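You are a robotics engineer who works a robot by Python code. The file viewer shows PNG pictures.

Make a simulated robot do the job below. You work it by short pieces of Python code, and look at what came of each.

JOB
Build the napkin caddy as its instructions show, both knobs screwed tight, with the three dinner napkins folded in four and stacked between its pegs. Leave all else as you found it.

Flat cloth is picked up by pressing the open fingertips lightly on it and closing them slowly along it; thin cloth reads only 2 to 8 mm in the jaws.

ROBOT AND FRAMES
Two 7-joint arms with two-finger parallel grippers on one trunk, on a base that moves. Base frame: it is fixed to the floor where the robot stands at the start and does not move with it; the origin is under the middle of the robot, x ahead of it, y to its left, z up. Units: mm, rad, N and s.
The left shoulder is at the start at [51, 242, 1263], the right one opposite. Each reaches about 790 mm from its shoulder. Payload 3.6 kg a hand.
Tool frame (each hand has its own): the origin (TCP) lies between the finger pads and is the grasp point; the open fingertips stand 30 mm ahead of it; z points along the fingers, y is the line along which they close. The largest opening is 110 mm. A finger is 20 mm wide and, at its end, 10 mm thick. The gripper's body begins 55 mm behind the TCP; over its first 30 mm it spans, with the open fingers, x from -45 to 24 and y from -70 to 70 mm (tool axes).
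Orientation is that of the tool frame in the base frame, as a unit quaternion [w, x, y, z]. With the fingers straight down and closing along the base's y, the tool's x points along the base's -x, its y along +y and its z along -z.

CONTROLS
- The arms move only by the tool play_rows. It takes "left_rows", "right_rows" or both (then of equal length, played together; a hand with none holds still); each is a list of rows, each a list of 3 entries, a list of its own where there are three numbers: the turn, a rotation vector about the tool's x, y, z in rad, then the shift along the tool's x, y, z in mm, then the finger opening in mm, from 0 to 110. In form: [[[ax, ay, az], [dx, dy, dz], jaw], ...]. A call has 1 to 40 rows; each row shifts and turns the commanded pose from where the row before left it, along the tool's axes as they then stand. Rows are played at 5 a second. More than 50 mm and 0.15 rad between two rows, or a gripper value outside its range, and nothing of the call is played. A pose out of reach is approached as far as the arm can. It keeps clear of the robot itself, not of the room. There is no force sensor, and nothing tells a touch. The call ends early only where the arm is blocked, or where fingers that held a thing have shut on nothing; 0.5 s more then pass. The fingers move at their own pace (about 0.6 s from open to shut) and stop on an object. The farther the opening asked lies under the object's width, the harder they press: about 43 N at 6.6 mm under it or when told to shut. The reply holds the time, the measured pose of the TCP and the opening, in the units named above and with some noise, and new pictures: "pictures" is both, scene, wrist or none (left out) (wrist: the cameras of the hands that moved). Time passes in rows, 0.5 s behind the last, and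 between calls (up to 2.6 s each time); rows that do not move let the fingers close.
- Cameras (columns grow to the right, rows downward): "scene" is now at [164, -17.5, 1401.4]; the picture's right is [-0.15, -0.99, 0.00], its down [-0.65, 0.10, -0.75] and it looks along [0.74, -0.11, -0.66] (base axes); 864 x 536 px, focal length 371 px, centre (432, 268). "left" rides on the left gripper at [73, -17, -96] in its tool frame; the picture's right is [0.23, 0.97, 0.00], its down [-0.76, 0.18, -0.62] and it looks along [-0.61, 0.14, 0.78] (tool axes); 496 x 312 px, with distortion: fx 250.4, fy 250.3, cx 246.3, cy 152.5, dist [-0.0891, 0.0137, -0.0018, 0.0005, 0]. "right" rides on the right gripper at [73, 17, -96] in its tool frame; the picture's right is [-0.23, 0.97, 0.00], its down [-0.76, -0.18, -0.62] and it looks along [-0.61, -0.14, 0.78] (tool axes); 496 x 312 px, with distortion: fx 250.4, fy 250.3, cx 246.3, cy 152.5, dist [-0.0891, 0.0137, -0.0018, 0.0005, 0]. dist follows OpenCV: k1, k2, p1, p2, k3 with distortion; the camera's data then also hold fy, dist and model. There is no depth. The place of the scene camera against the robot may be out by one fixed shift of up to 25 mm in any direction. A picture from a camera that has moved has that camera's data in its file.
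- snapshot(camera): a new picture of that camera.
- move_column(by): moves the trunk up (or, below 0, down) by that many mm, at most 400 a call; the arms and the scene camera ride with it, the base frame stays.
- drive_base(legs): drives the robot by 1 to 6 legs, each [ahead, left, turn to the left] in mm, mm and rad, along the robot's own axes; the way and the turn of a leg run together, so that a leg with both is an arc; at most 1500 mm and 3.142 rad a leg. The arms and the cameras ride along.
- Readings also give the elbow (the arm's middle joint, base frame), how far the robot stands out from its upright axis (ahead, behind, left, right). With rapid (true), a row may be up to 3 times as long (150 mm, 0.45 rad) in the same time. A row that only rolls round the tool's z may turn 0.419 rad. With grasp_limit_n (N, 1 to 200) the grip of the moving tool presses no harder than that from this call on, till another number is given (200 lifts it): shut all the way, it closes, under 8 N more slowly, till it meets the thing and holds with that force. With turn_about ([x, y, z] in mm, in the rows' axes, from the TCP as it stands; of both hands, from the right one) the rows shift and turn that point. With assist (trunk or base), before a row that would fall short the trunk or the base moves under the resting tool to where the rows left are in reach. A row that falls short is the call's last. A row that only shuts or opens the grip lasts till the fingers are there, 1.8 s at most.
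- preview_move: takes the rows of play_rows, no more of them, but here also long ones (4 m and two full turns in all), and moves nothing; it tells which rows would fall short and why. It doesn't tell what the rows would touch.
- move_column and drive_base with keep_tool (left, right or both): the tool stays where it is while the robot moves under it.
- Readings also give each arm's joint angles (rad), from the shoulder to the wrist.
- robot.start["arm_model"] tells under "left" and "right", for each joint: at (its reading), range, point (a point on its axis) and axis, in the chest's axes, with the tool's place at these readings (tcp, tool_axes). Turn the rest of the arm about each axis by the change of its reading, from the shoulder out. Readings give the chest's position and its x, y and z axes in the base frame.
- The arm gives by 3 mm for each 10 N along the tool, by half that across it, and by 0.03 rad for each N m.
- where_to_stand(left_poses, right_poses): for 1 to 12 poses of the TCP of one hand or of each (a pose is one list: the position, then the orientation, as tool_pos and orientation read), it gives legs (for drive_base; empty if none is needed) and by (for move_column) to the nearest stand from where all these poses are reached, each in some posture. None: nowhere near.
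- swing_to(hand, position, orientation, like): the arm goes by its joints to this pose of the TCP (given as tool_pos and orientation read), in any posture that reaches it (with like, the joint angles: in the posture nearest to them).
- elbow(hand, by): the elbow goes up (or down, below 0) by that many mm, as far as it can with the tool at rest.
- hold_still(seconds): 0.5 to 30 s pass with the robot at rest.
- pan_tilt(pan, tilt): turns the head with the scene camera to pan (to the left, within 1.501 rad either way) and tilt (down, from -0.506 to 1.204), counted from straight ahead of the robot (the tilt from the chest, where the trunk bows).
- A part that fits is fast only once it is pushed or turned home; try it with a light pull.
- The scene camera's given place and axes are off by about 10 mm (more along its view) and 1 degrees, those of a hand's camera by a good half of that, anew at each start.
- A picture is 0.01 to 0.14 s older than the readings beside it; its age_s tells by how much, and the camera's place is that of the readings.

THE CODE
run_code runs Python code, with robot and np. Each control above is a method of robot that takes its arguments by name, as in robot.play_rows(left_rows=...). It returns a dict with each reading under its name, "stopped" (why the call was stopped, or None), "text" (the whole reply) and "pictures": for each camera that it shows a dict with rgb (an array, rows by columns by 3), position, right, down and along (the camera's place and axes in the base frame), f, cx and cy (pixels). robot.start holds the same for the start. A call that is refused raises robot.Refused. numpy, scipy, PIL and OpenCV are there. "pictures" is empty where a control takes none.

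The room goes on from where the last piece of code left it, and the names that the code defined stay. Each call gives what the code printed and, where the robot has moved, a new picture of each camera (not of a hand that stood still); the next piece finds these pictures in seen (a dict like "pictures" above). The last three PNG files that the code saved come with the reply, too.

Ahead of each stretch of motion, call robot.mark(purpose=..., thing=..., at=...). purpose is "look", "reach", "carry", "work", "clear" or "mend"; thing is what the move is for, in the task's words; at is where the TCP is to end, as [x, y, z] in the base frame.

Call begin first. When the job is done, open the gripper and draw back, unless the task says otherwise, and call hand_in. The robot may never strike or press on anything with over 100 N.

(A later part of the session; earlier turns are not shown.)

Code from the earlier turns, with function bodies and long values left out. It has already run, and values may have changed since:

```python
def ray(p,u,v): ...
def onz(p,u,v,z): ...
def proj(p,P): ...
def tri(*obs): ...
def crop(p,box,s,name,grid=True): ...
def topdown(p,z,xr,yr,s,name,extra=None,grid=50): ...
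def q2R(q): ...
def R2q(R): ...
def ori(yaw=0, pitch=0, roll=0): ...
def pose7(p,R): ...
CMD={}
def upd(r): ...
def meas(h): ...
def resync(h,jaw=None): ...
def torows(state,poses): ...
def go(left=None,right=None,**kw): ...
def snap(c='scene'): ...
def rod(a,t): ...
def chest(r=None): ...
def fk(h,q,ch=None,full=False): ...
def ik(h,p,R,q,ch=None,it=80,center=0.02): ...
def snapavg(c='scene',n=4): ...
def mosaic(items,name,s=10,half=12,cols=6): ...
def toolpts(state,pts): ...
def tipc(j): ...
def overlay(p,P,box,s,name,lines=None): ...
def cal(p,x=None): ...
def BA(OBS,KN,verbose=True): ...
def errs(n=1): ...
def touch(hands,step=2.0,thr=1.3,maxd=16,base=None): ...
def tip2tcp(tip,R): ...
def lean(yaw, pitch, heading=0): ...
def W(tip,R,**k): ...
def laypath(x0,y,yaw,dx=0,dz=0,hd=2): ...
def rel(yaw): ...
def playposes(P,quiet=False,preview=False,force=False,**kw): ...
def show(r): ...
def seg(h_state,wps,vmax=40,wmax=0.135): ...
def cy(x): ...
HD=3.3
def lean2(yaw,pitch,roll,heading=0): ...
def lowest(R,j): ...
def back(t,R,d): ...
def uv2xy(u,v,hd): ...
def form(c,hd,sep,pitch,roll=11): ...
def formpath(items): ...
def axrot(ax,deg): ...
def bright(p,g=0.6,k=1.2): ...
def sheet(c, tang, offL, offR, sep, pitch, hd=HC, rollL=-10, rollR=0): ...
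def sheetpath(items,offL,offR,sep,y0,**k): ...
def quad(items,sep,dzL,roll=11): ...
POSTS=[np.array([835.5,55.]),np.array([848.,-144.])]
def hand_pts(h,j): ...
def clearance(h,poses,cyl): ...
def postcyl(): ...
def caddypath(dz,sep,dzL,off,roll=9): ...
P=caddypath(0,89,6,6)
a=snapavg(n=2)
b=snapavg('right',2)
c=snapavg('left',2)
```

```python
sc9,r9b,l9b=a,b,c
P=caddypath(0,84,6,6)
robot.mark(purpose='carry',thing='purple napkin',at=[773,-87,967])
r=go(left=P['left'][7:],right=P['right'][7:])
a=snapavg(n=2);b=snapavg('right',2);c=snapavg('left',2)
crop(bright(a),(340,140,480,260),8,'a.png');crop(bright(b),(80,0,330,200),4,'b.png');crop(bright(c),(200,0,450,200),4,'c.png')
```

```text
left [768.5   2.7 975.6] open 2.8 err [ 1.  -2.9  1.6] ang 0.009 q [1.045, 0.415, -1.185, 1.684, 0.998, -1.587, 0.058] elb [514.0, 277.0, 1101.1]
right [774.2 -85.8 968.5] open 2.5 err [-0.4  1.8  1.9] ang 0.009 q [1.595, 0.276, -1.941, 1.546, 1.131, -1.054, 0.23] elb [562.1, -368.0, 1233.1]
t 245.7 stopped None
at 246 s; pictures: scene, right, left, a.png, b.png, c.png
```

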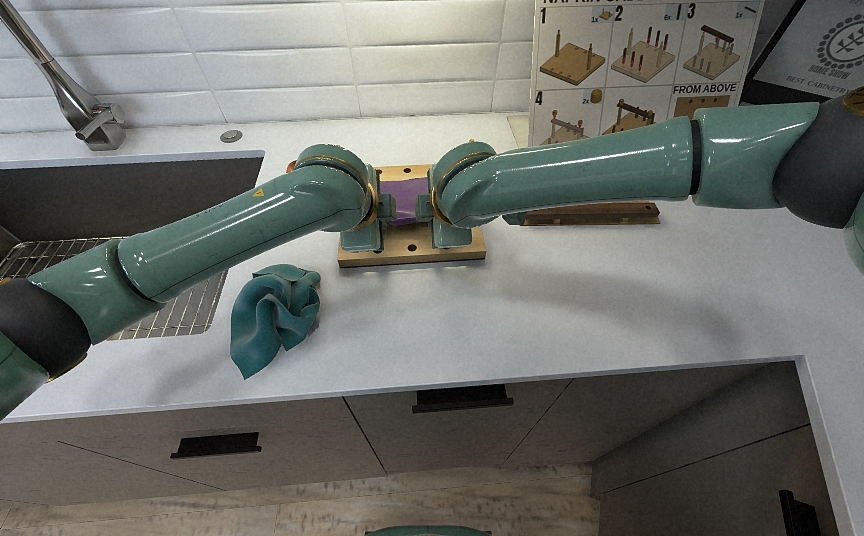

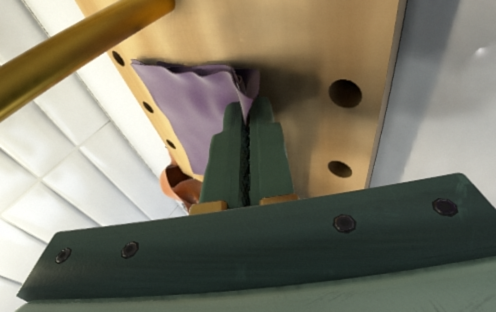

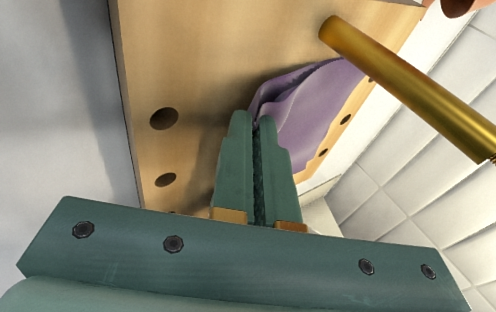

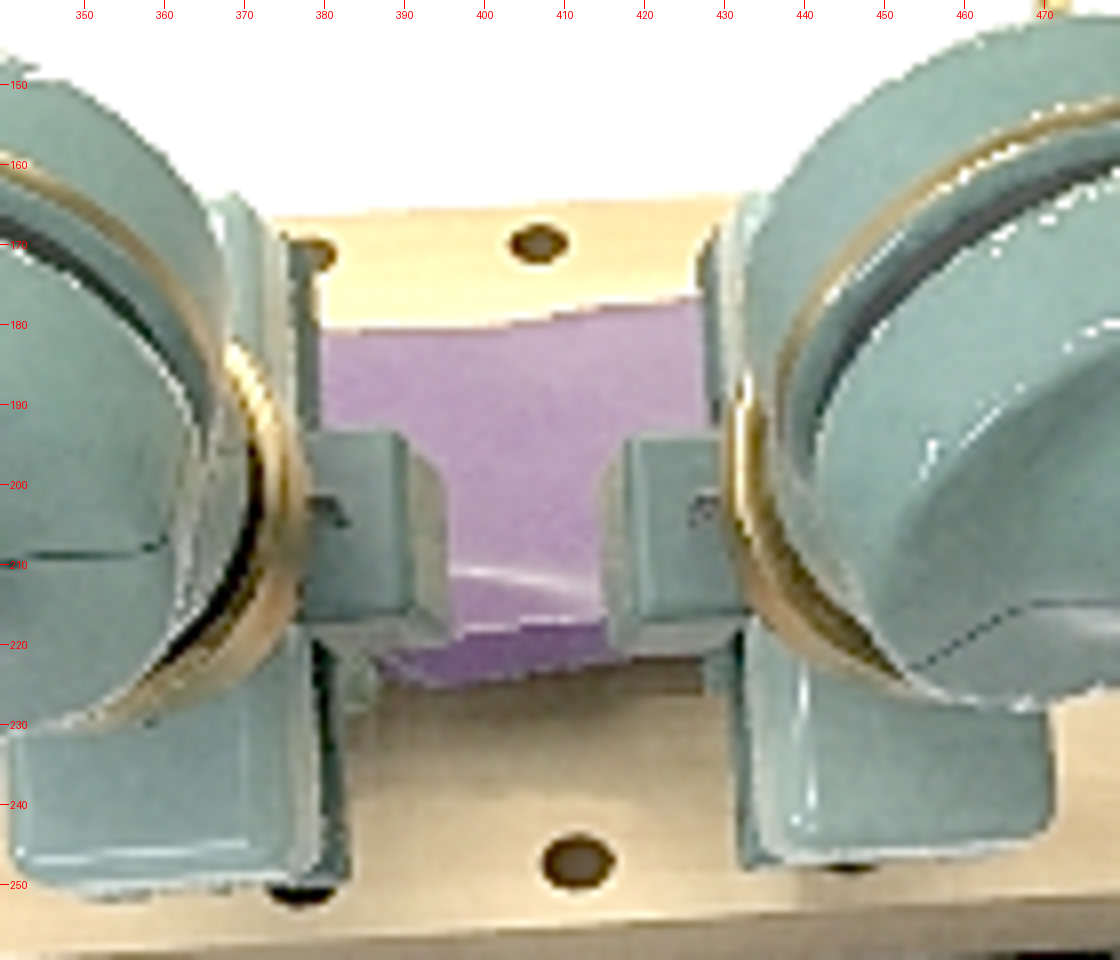

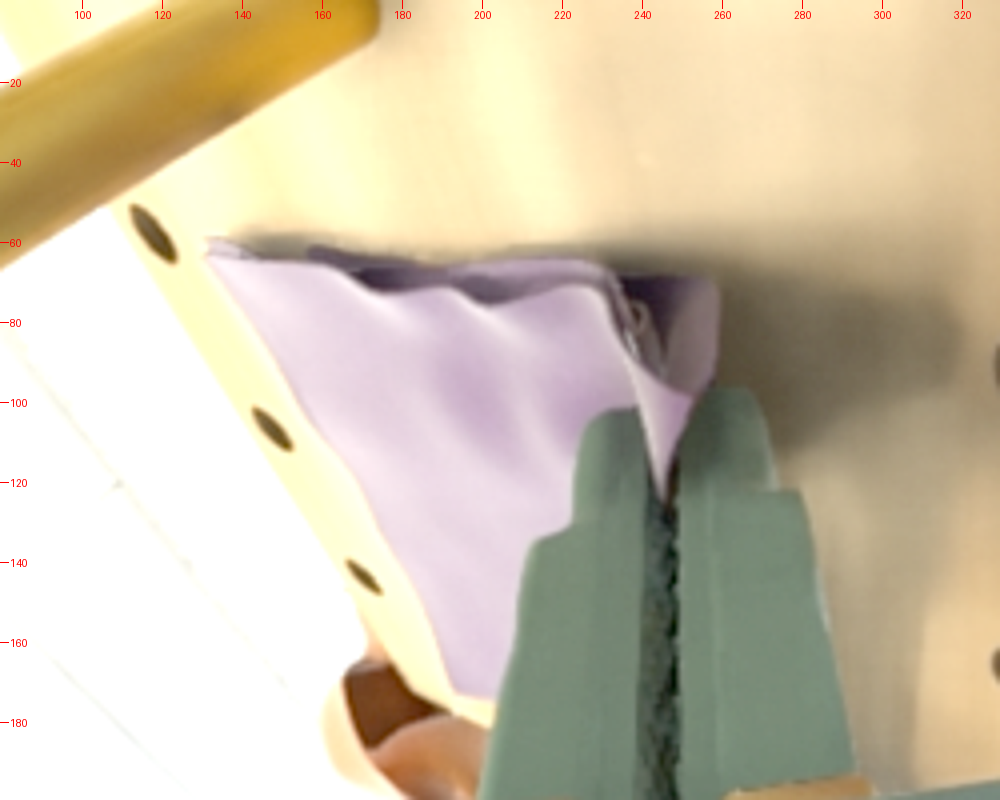

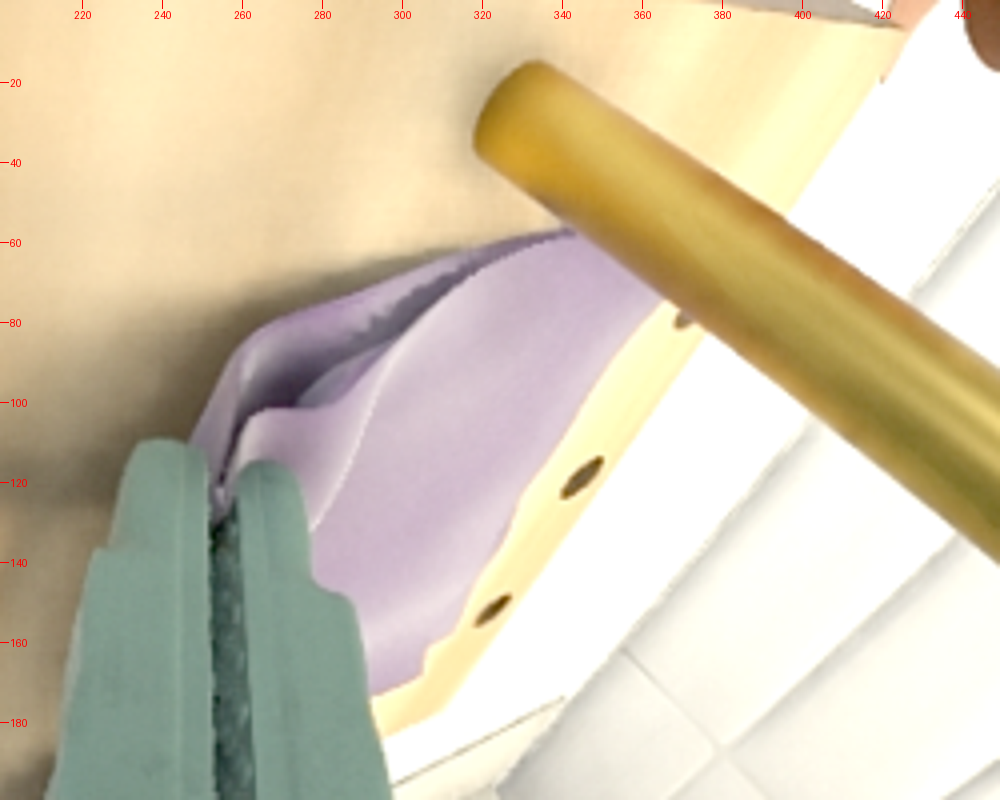

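```python
robot.mark(purpose='clear',thing='purple napkin',at=[660,-200,1050])
L=[dict(d=[-2,0,3],j=15,n=2),dict(d=[-26,4,22],j=22,n=2),dict(d=[-25,15,35],n=2),dict(p=[640,200,1060],R=ori(-75),j=70,n=6)]
R_=[dict(d=[-2,0,4],j=15,n=2),dict(d=[-28,-4,24],j=22,n=2),dict(d=[-25,-15,35],n=2),dict(p=[640,-220,1060],R=lean(80,10),j=44,n=6)]
r=go(left=L,right=R_)
a=snapavg();c=snapavg('left');b=snapavg('right')
_=topdown(cal(a),938,(700,1000),(-200,100),3,'a.png');crop(bright(a,0.8,1.1),(215,245,345,390),7,'b.png');crop(bright(c,0.8,1.1),(120,0,400,210),5,'c.png')
```

```text
left [ 641.7  198.4 1061.2] open 69.7 err [ 1.7 -1.6  1.2] ang 0.009 q [1.302, 0.969, -1.164, 1.988, 2.187, -2.175, 0.424] elb [458.0, 418.3, 1205.0]
right [ 639.  -219.6 1061.9] open 43.7 err [-1.   0.4  1.9] ang 0.008 q [1.981, 0.656, -1.998, 2.063, 1.925, -1.447, 0.393] elb [507.2, -477.1, 1335.2]
t 248.8 stopped None
at 249 s; pictures: scene, right, left, a.png, b.png, c.png
```

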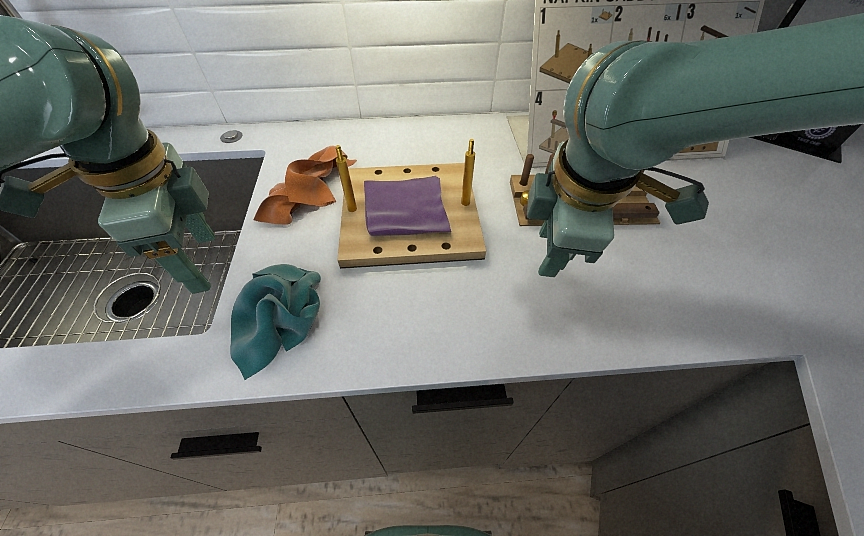

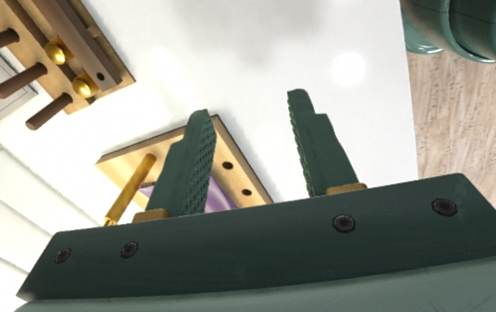

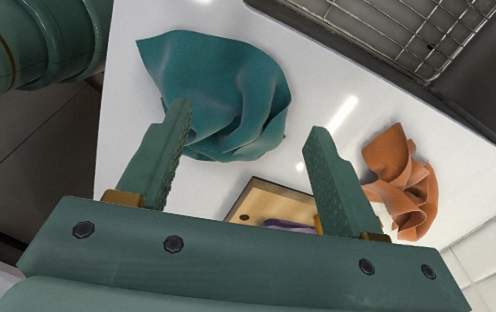

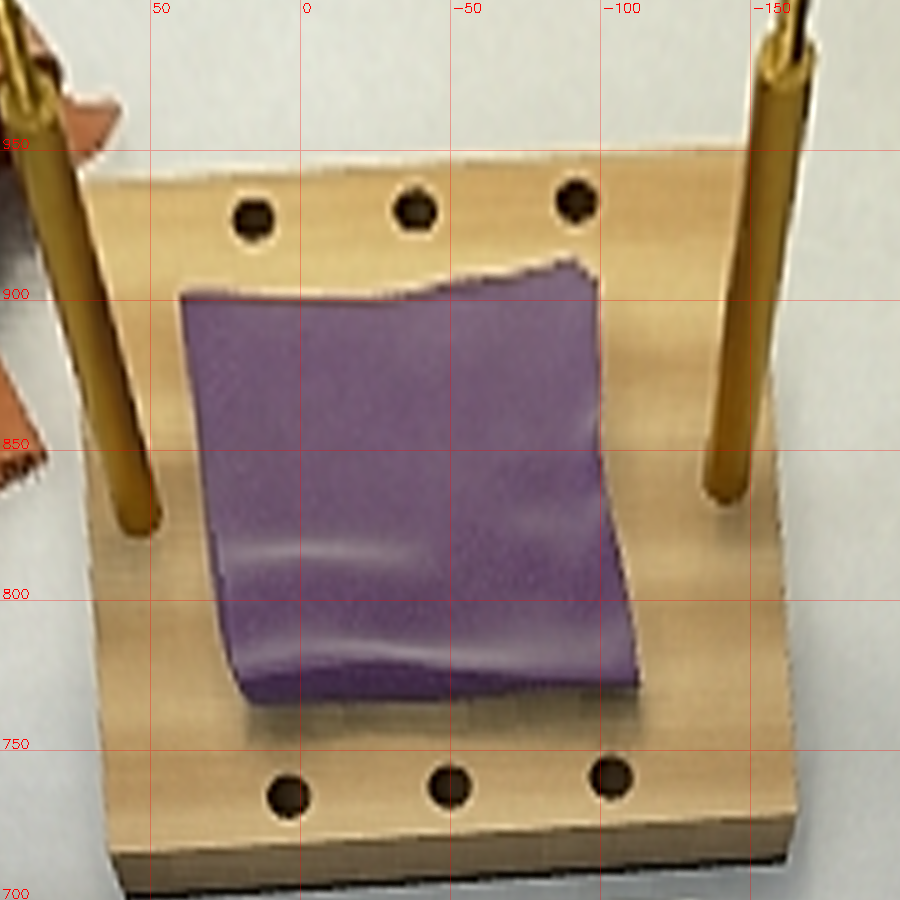

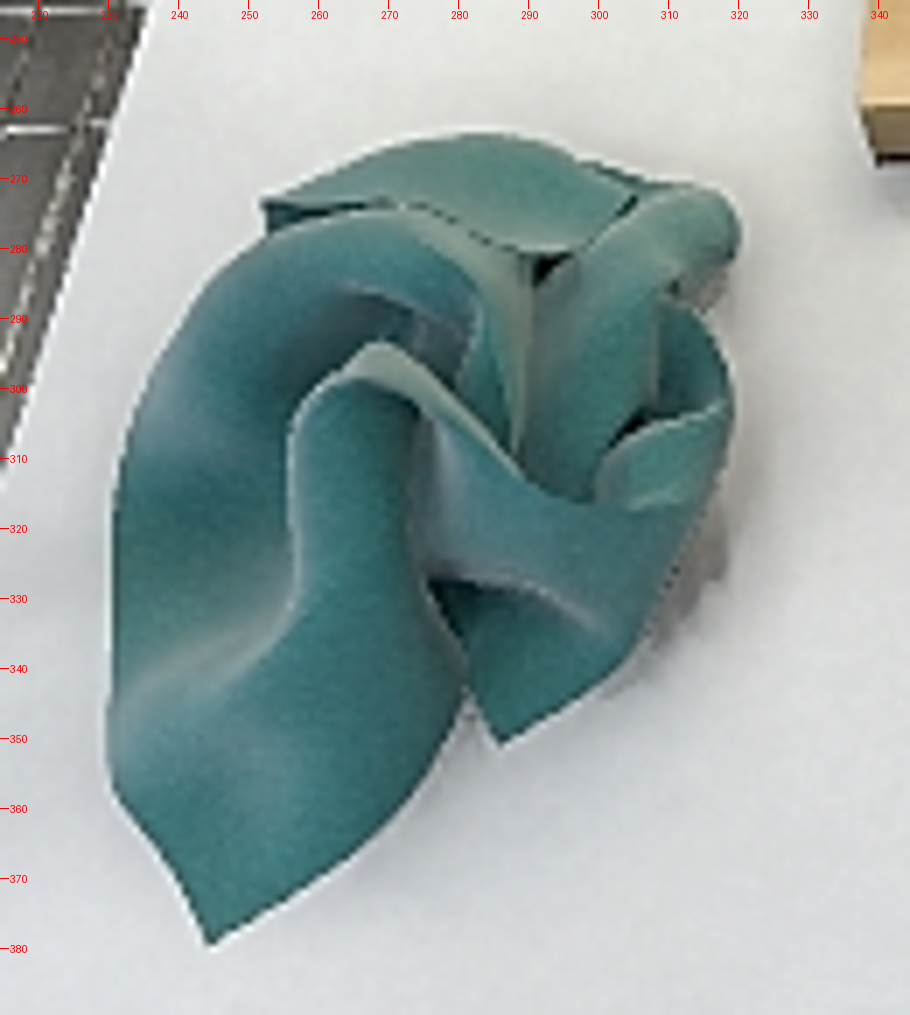

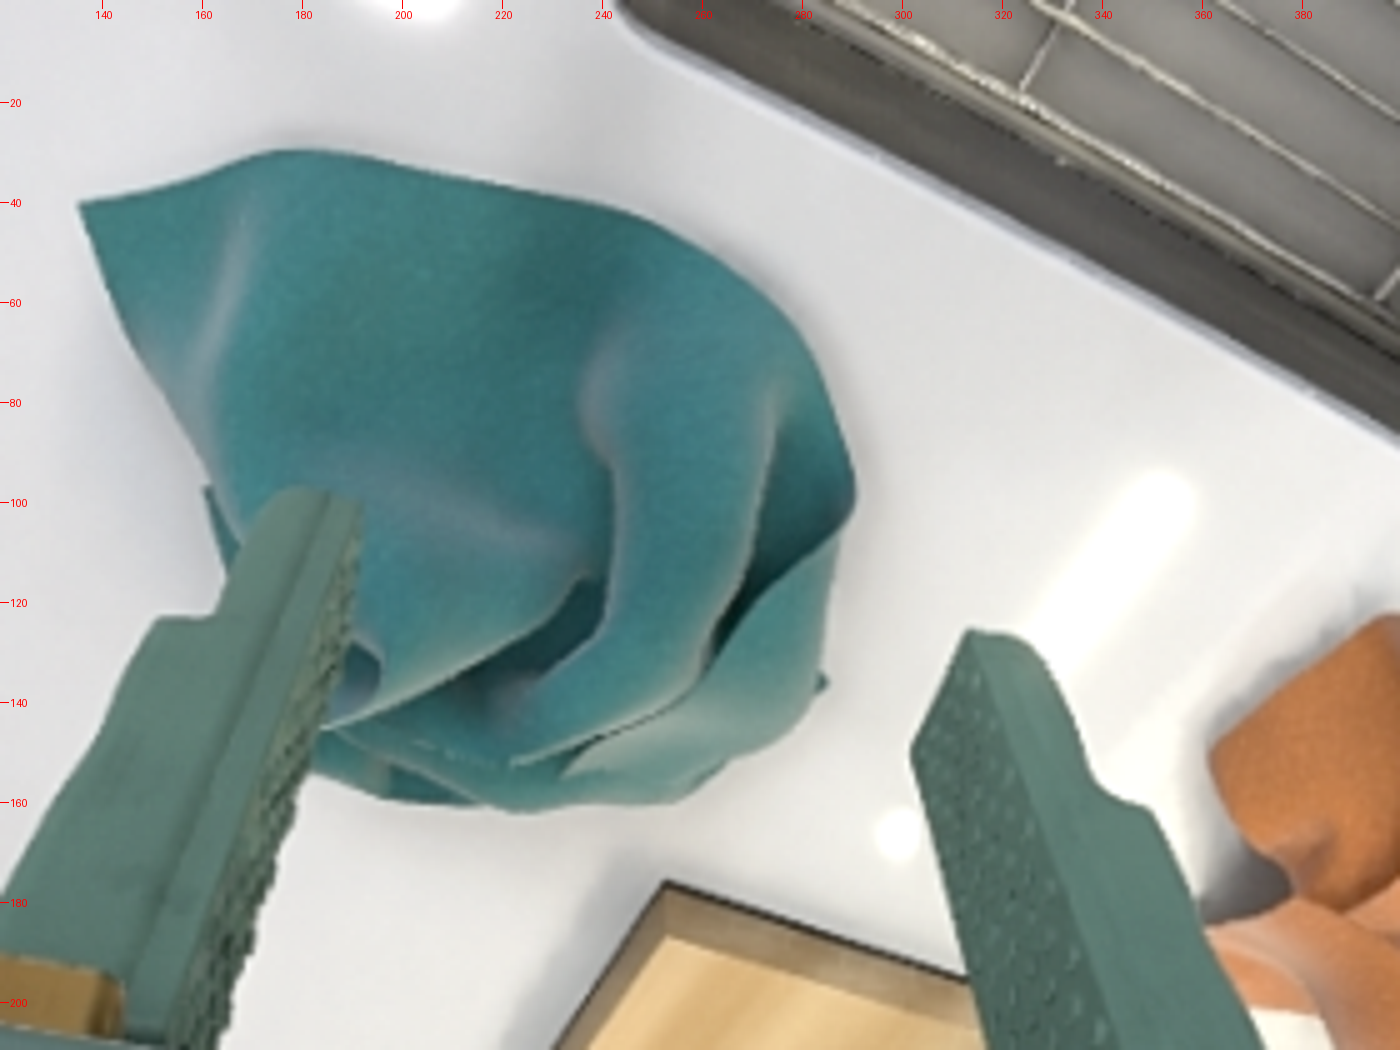

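```python
sc10,l10,r10=a,c,b
T1=tri((cal(a),244,379.4),(cal(c),135,40)); T2=tri((cal(a),286,351),(cal(c),160,96.5)); print(T1,T2)
_=topdown(cal(a),912,(510,650),(80,230),7,'a.png',grid=20)
_=topdown(cal(c),912,(510,650),(80,230),7,'b.png',grid=20)
```

```text
(array([538.3, 166.3, 913.4]), [1.5, 1.5]) (array([576.4, 120.5, 913.3]), [1.7, 1.7])
at 249 s; pictures: a.png, b.png
```

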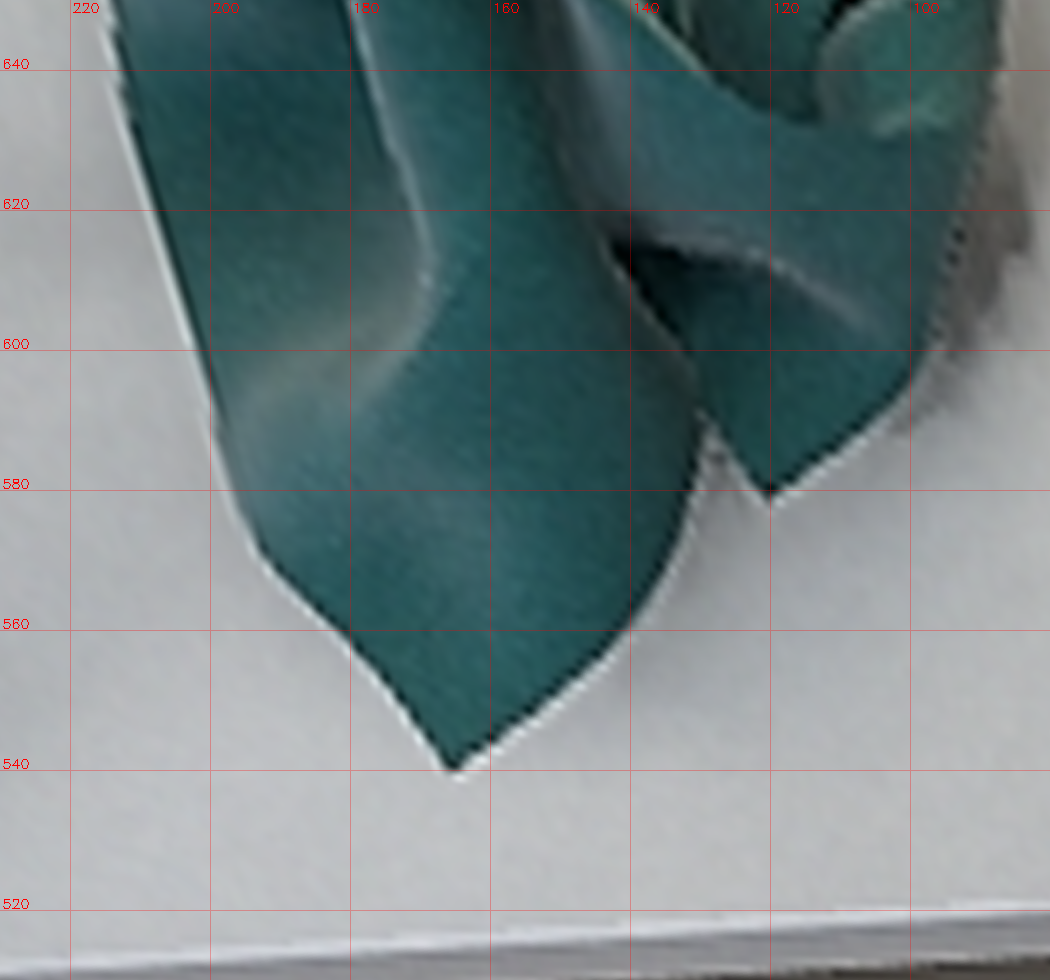

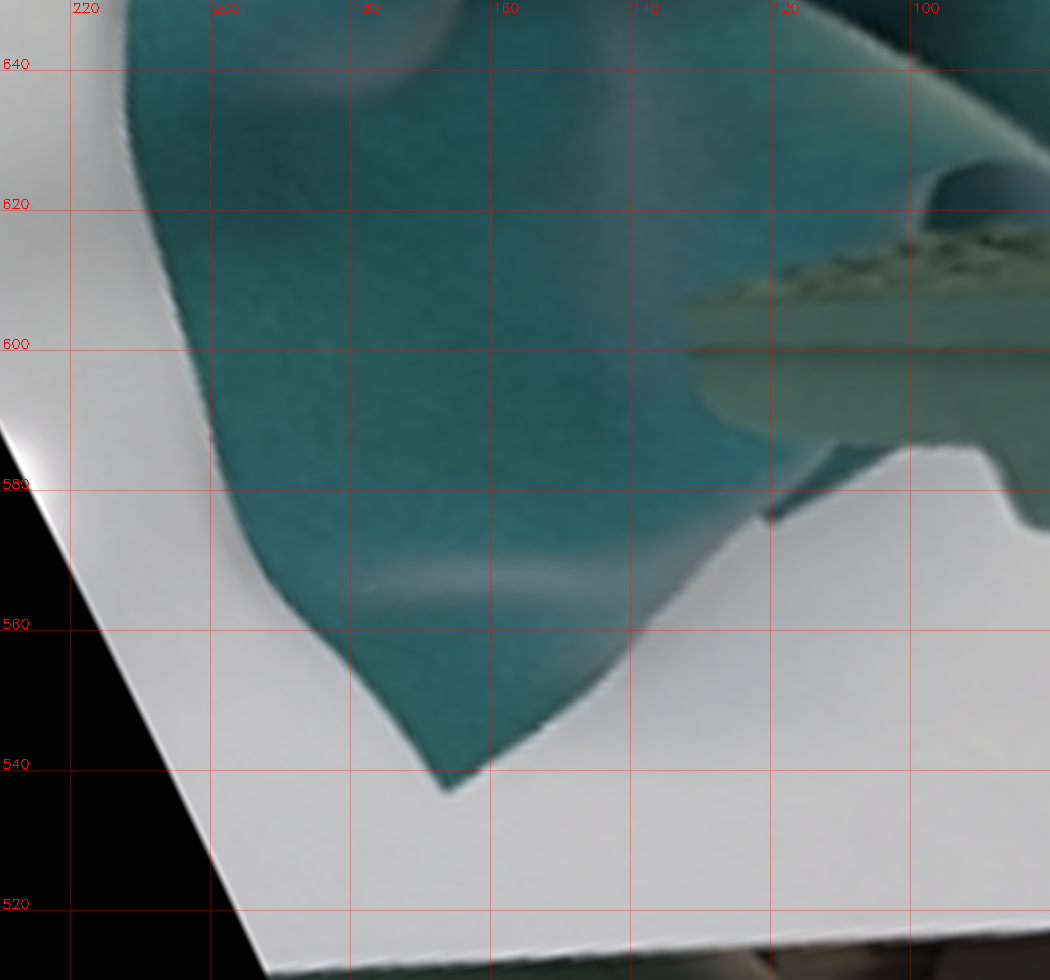

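```python
p=snapavg('scene',4)
from PIL import Image
Image.fromarray(np.clip(p['rgb'],0,255).astype(np.uint8)).resize((1728,1072),Image.LANCZOS).save('full.png')
topdown(cal(p),915,(500,1040),(-200,300),2.4,'td.png')
```

```text
at 249 s; pictures: full.png, td.png
```

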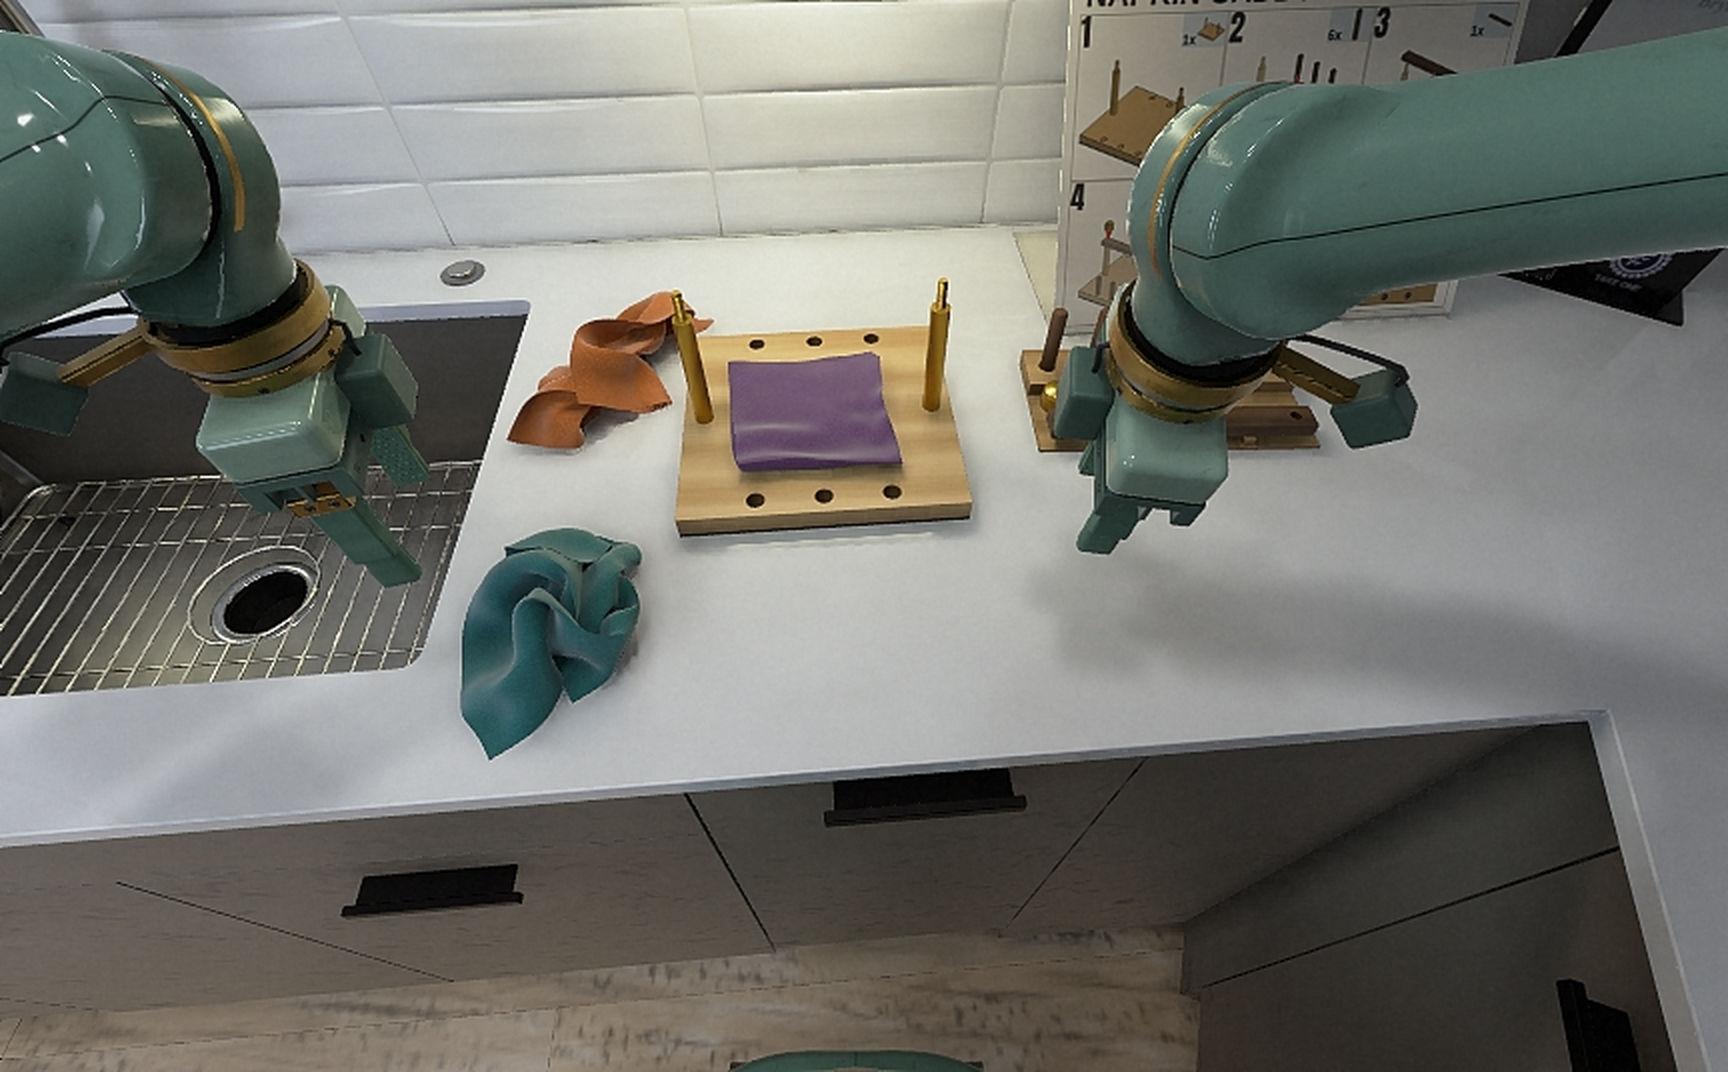

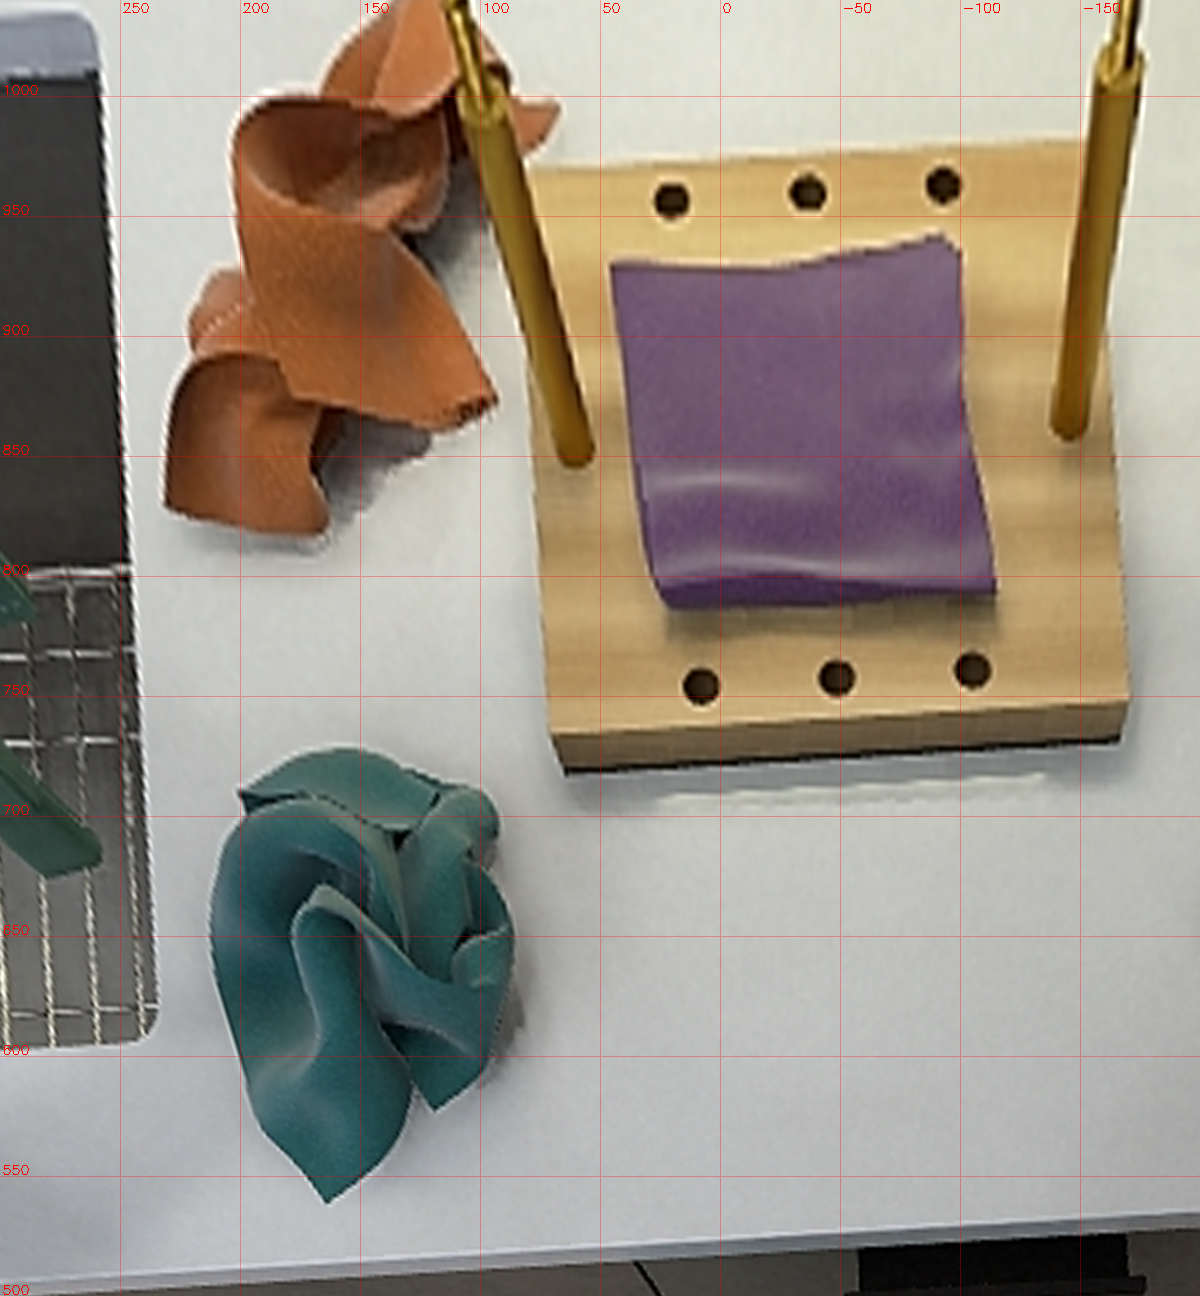

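```python
crop(bright(p,0.7,1.1),(215,250,340,390),9,'c.png')
pl=snapavg('left',3); Image.fromarray(bright(pl,0.7,1.1)['rgb']).resize((1488,936),Image.BICUBIC).save('l.png')
```

```text
at 249 s; pictures: c.png, l.png
```

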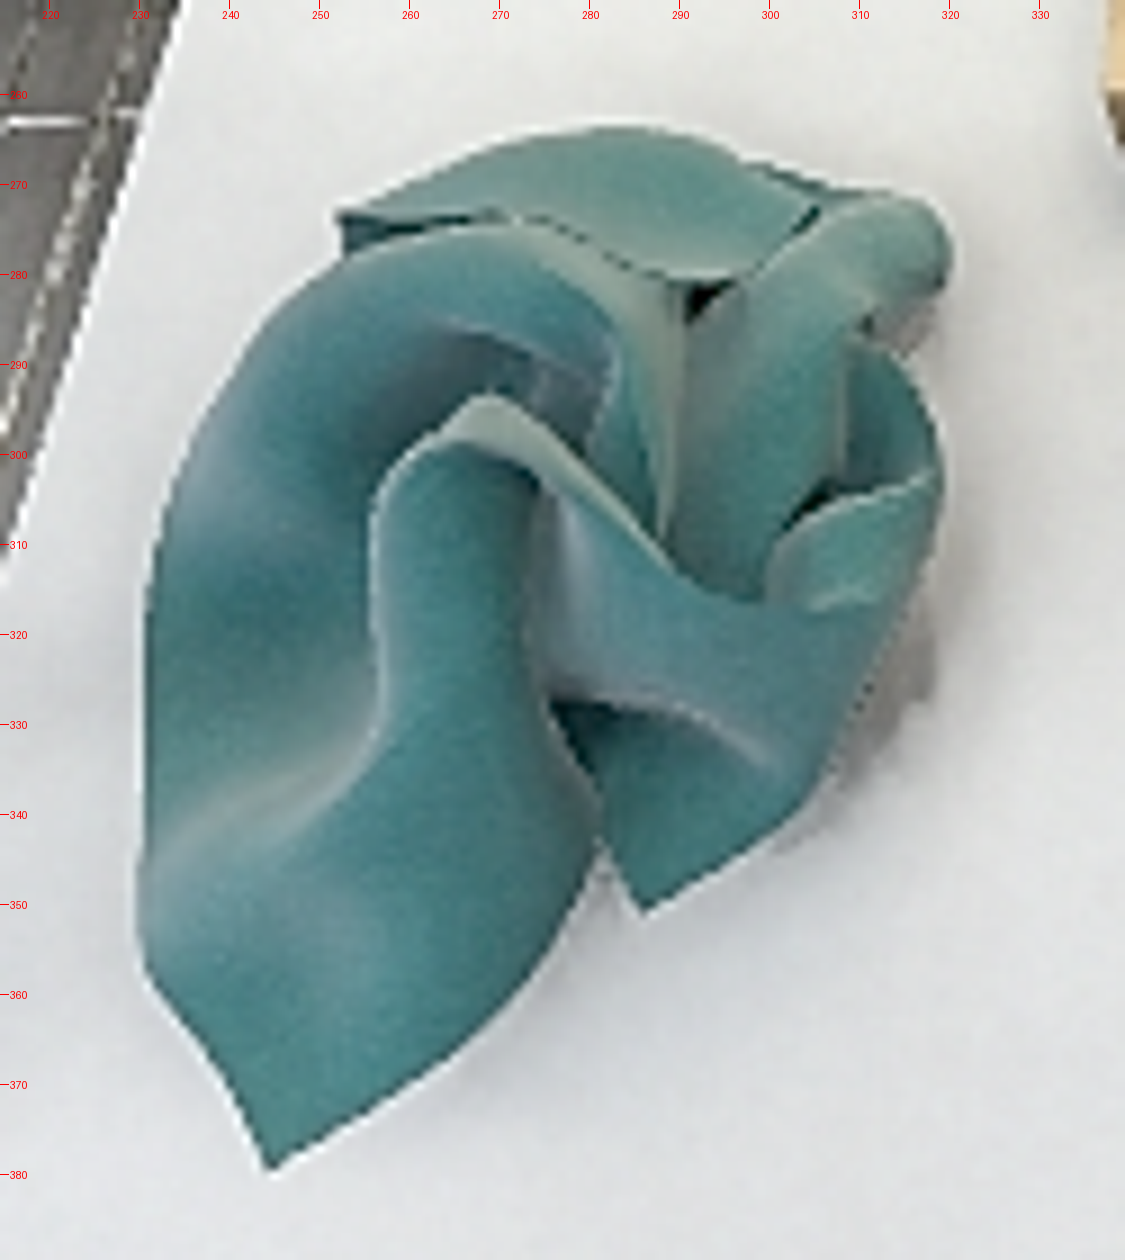

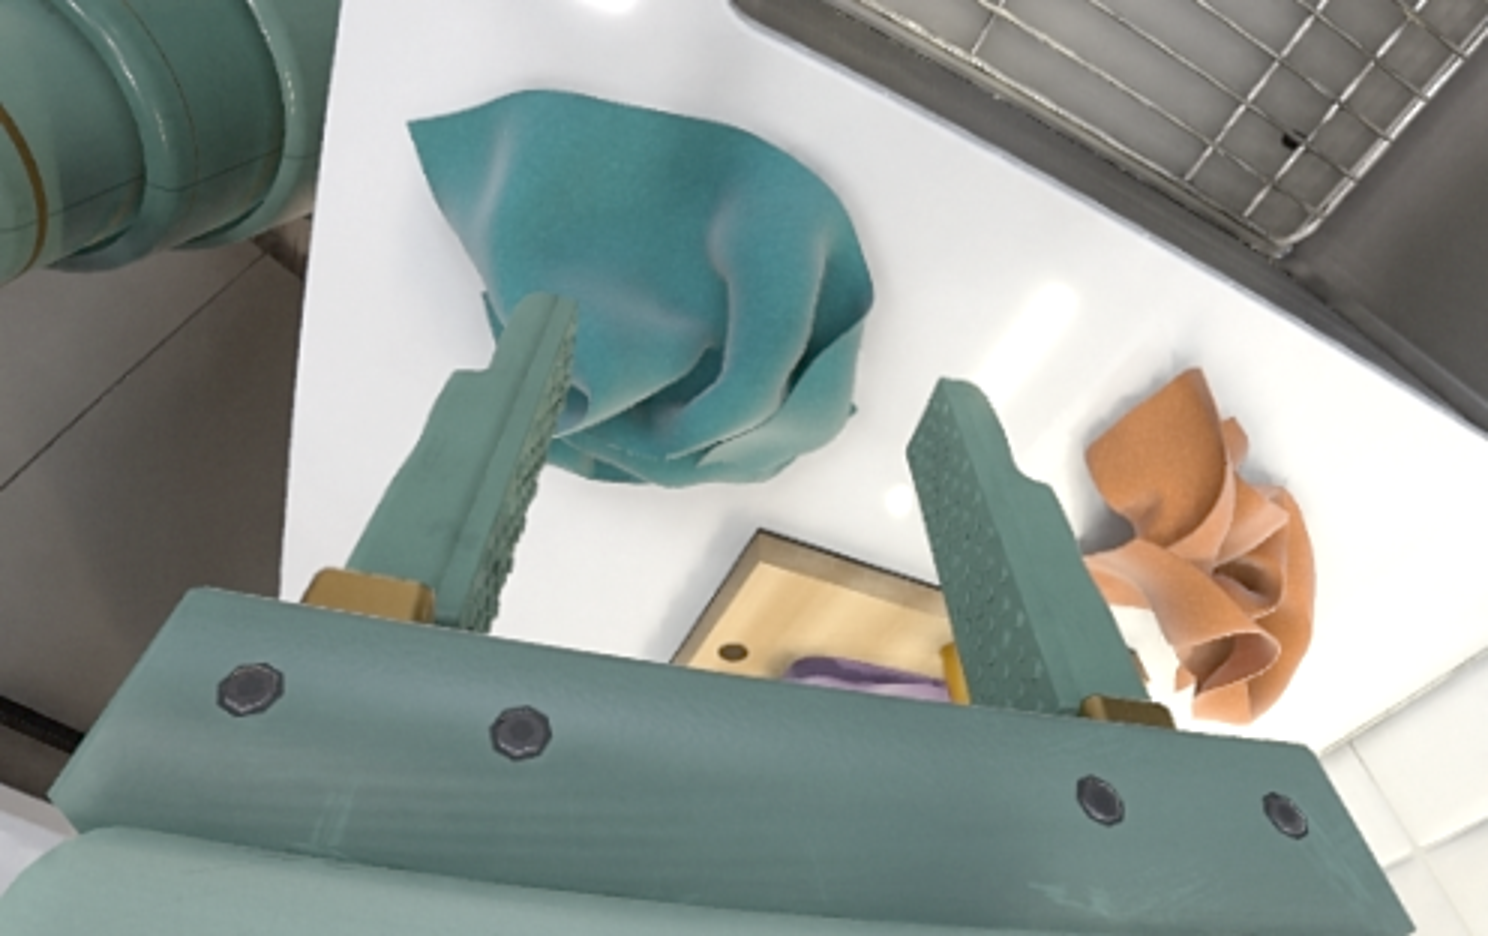

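```python
print(tri((cal(p),244.5,379.5),(cal(pl),136,40.7)))
print(onz(cal(p),244.5,379.5,912), onz(cal(p),270,366,912), onz(cal(p),231,357,912))
robot.mark(purpose='reach',thing='teal napkin corner',at=[572,163,944])
R=ori(-55)
r=go(left=[dict(p=[585,168,1015],R=R,j=42,n=3),dict(p=[572,163,975],n=2),dict(p=[572,163,952],n=2),dict(p=[572,163,943.5],n=2)])
print(errs(),meas('left'))
p=snapavg('scene',2); crop(bright(p,0.7,1.1),(180,250,340,400),6,'c.png')
```

```text
(array([538.8, 165.9, 912.4]), [1.1, 1.1])
[539.89 165.44 912.  ] [557.61 136.86 912.  ] [571.52 192.5  912.  ]
left [573.1 162.3 945.6] open 41.6 err [ 1.1 -0.7  2.1] ang 0.007 q [1.031, 0.965, -1.295, 2.164, 1.745, -1.883, 0.806] elb [434.9, 417.0, 1152.2]
right [ 638.8 -219.3 1062.2] open 43.7 err [-1.2  0.7  2.2] ang 0.010 q [1.981, 0.654, -1.998, 2.061, 1.925, -1.447, 0.393] elb [508.1, -477.1, 1335.1]
t 250.9 stopped None
{'left': array([ 1.1, -0.7,  2.1]), 'right': array([-1.2,  0.7,  2.2])} (array([573.1, 162.3, 945.6]), Rotation.from_matrix(array([[-0.57,  0.82,  0.01],
                            [ 0.82,  0.57, -0.  ],
                            [-0.01,  0.  , -1.  ]])), 41.6)
at 251 s; pictures: scene, left, c.png
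```

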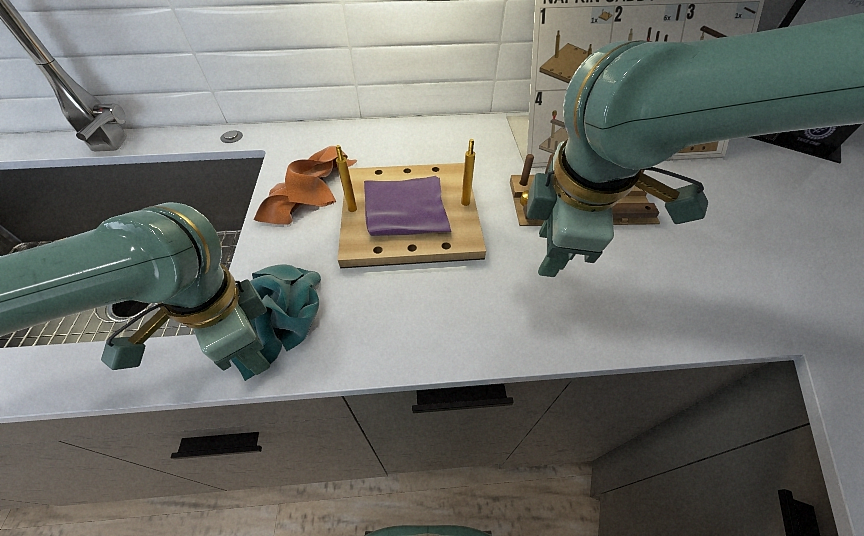

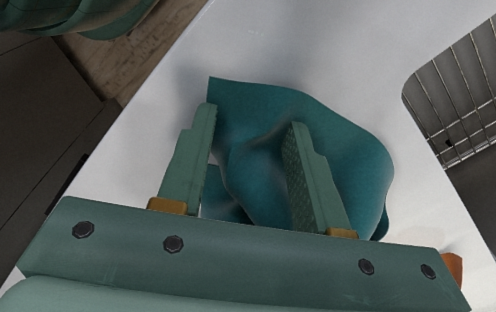

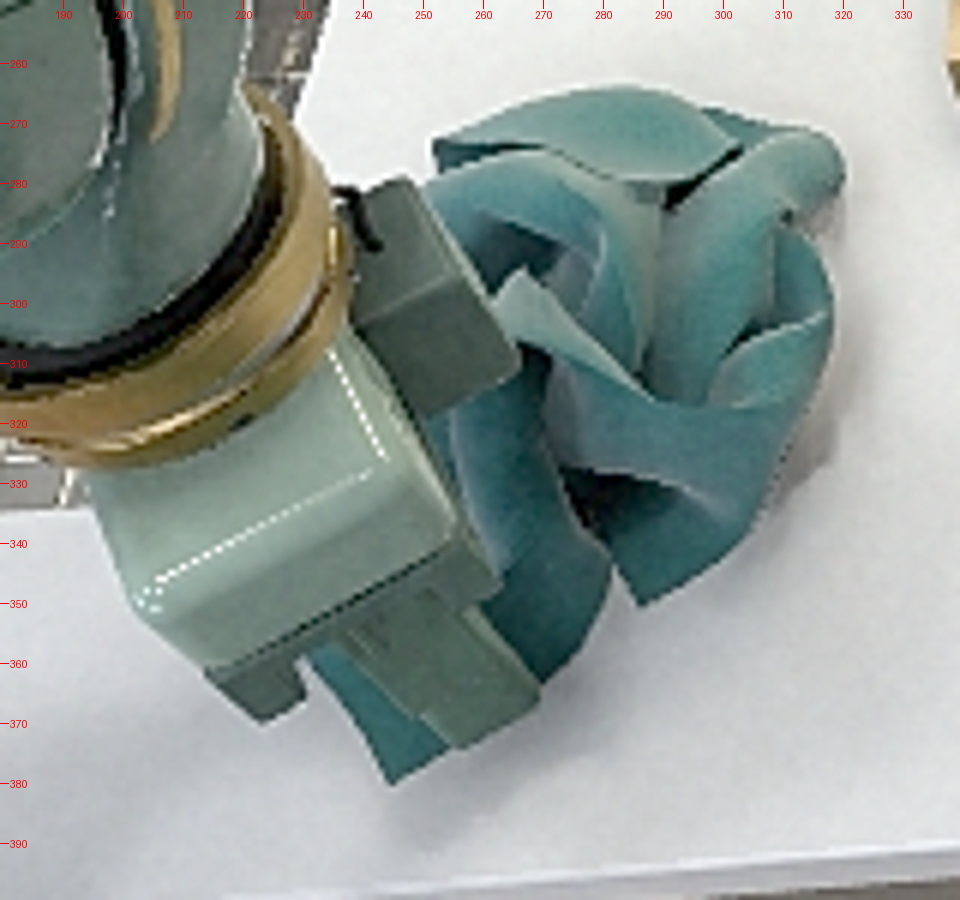

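```python
robot.mark(purpose='work',thing='teal napkin corner',at=[572,163,942.5])
r=go(left=[dict(d=[0,0,-1.2],n=1),dict(j=6,n=6),dict(j=0,n=1)])
print(errs())
```

```text
left [574.1 161.4 945.9] open 6.7 err [ 2.1 -1.6  3.6] ang 0.010 q [1.037, 0.96, -1.297, 2.157, 1.754, -1.89, 0.805] elb [436.1, 416.1, 1151.8]
right [ 638.7 -219.5 1062.1] open 43.7 err [-1.3  0.5  2.1] ang 0.010 q [1.981, 0.654, -1.998, 2.061, 1.925, -1.447, 0.393] elb [508.1, -477.1, 1335.1]
t 258.8 stopped None
{'left': array([ 2.1, -1.6,  3.6]), 'right': array([-1.3,  0.5,  2.1])}
at 259 s; pictures: scene, left
```

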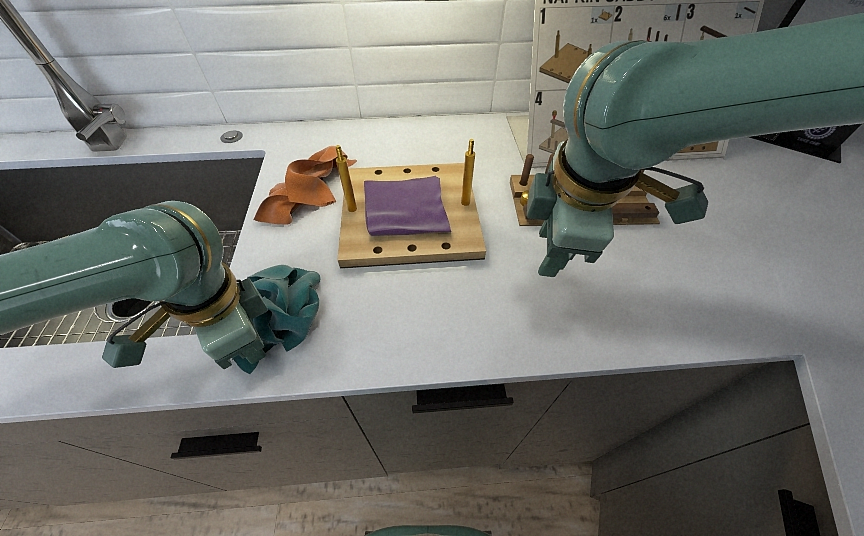

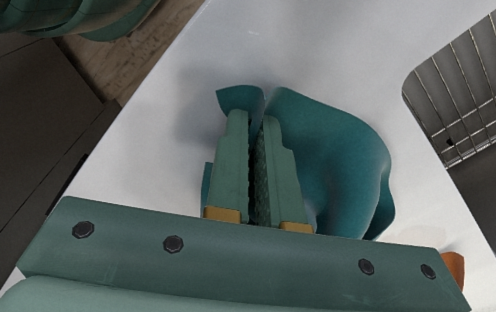

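```python
robot.mark(purpose='work',thing='teal napkin (draw out its edge)',at=[545,235,1085])
r=go(left=[dict(d=[0,0,30],n=2),dict(p=[560,195,1035],R=ori(-70),n=3),dict(p=[545,235,1085],R=ori(-85),n=3)],
     right=[dict(p=[610,-90,1060],R=ori(85),j=42,n=8)])
p=snapavg('scene',3); crop(bright(p,0.7,1.1),(100,200,380,410),5,'c.png')
```

```text
left [ 546.9  234.4 1086.2] open 2.1 err [ 1.9 -0.6  1.2] ang 0.009 q [1.311, 1.281, -1.134, 2.346, 2.293, -2.11, 0.293] elb [379.9, 469.0, 1236.1]
right [ 608.3  -88.9 1061.3] open 43.7 err [-1.7  1.1  1.3] ang 0.003 q [1.934, 0.253, -1.913, 1.831, 2.199, -1.482, 0.429] elb [555.1, -360.1, 1337.9]
t 260.9 stopped None
at 261 s; pictures: scene, right, left, c.png
```

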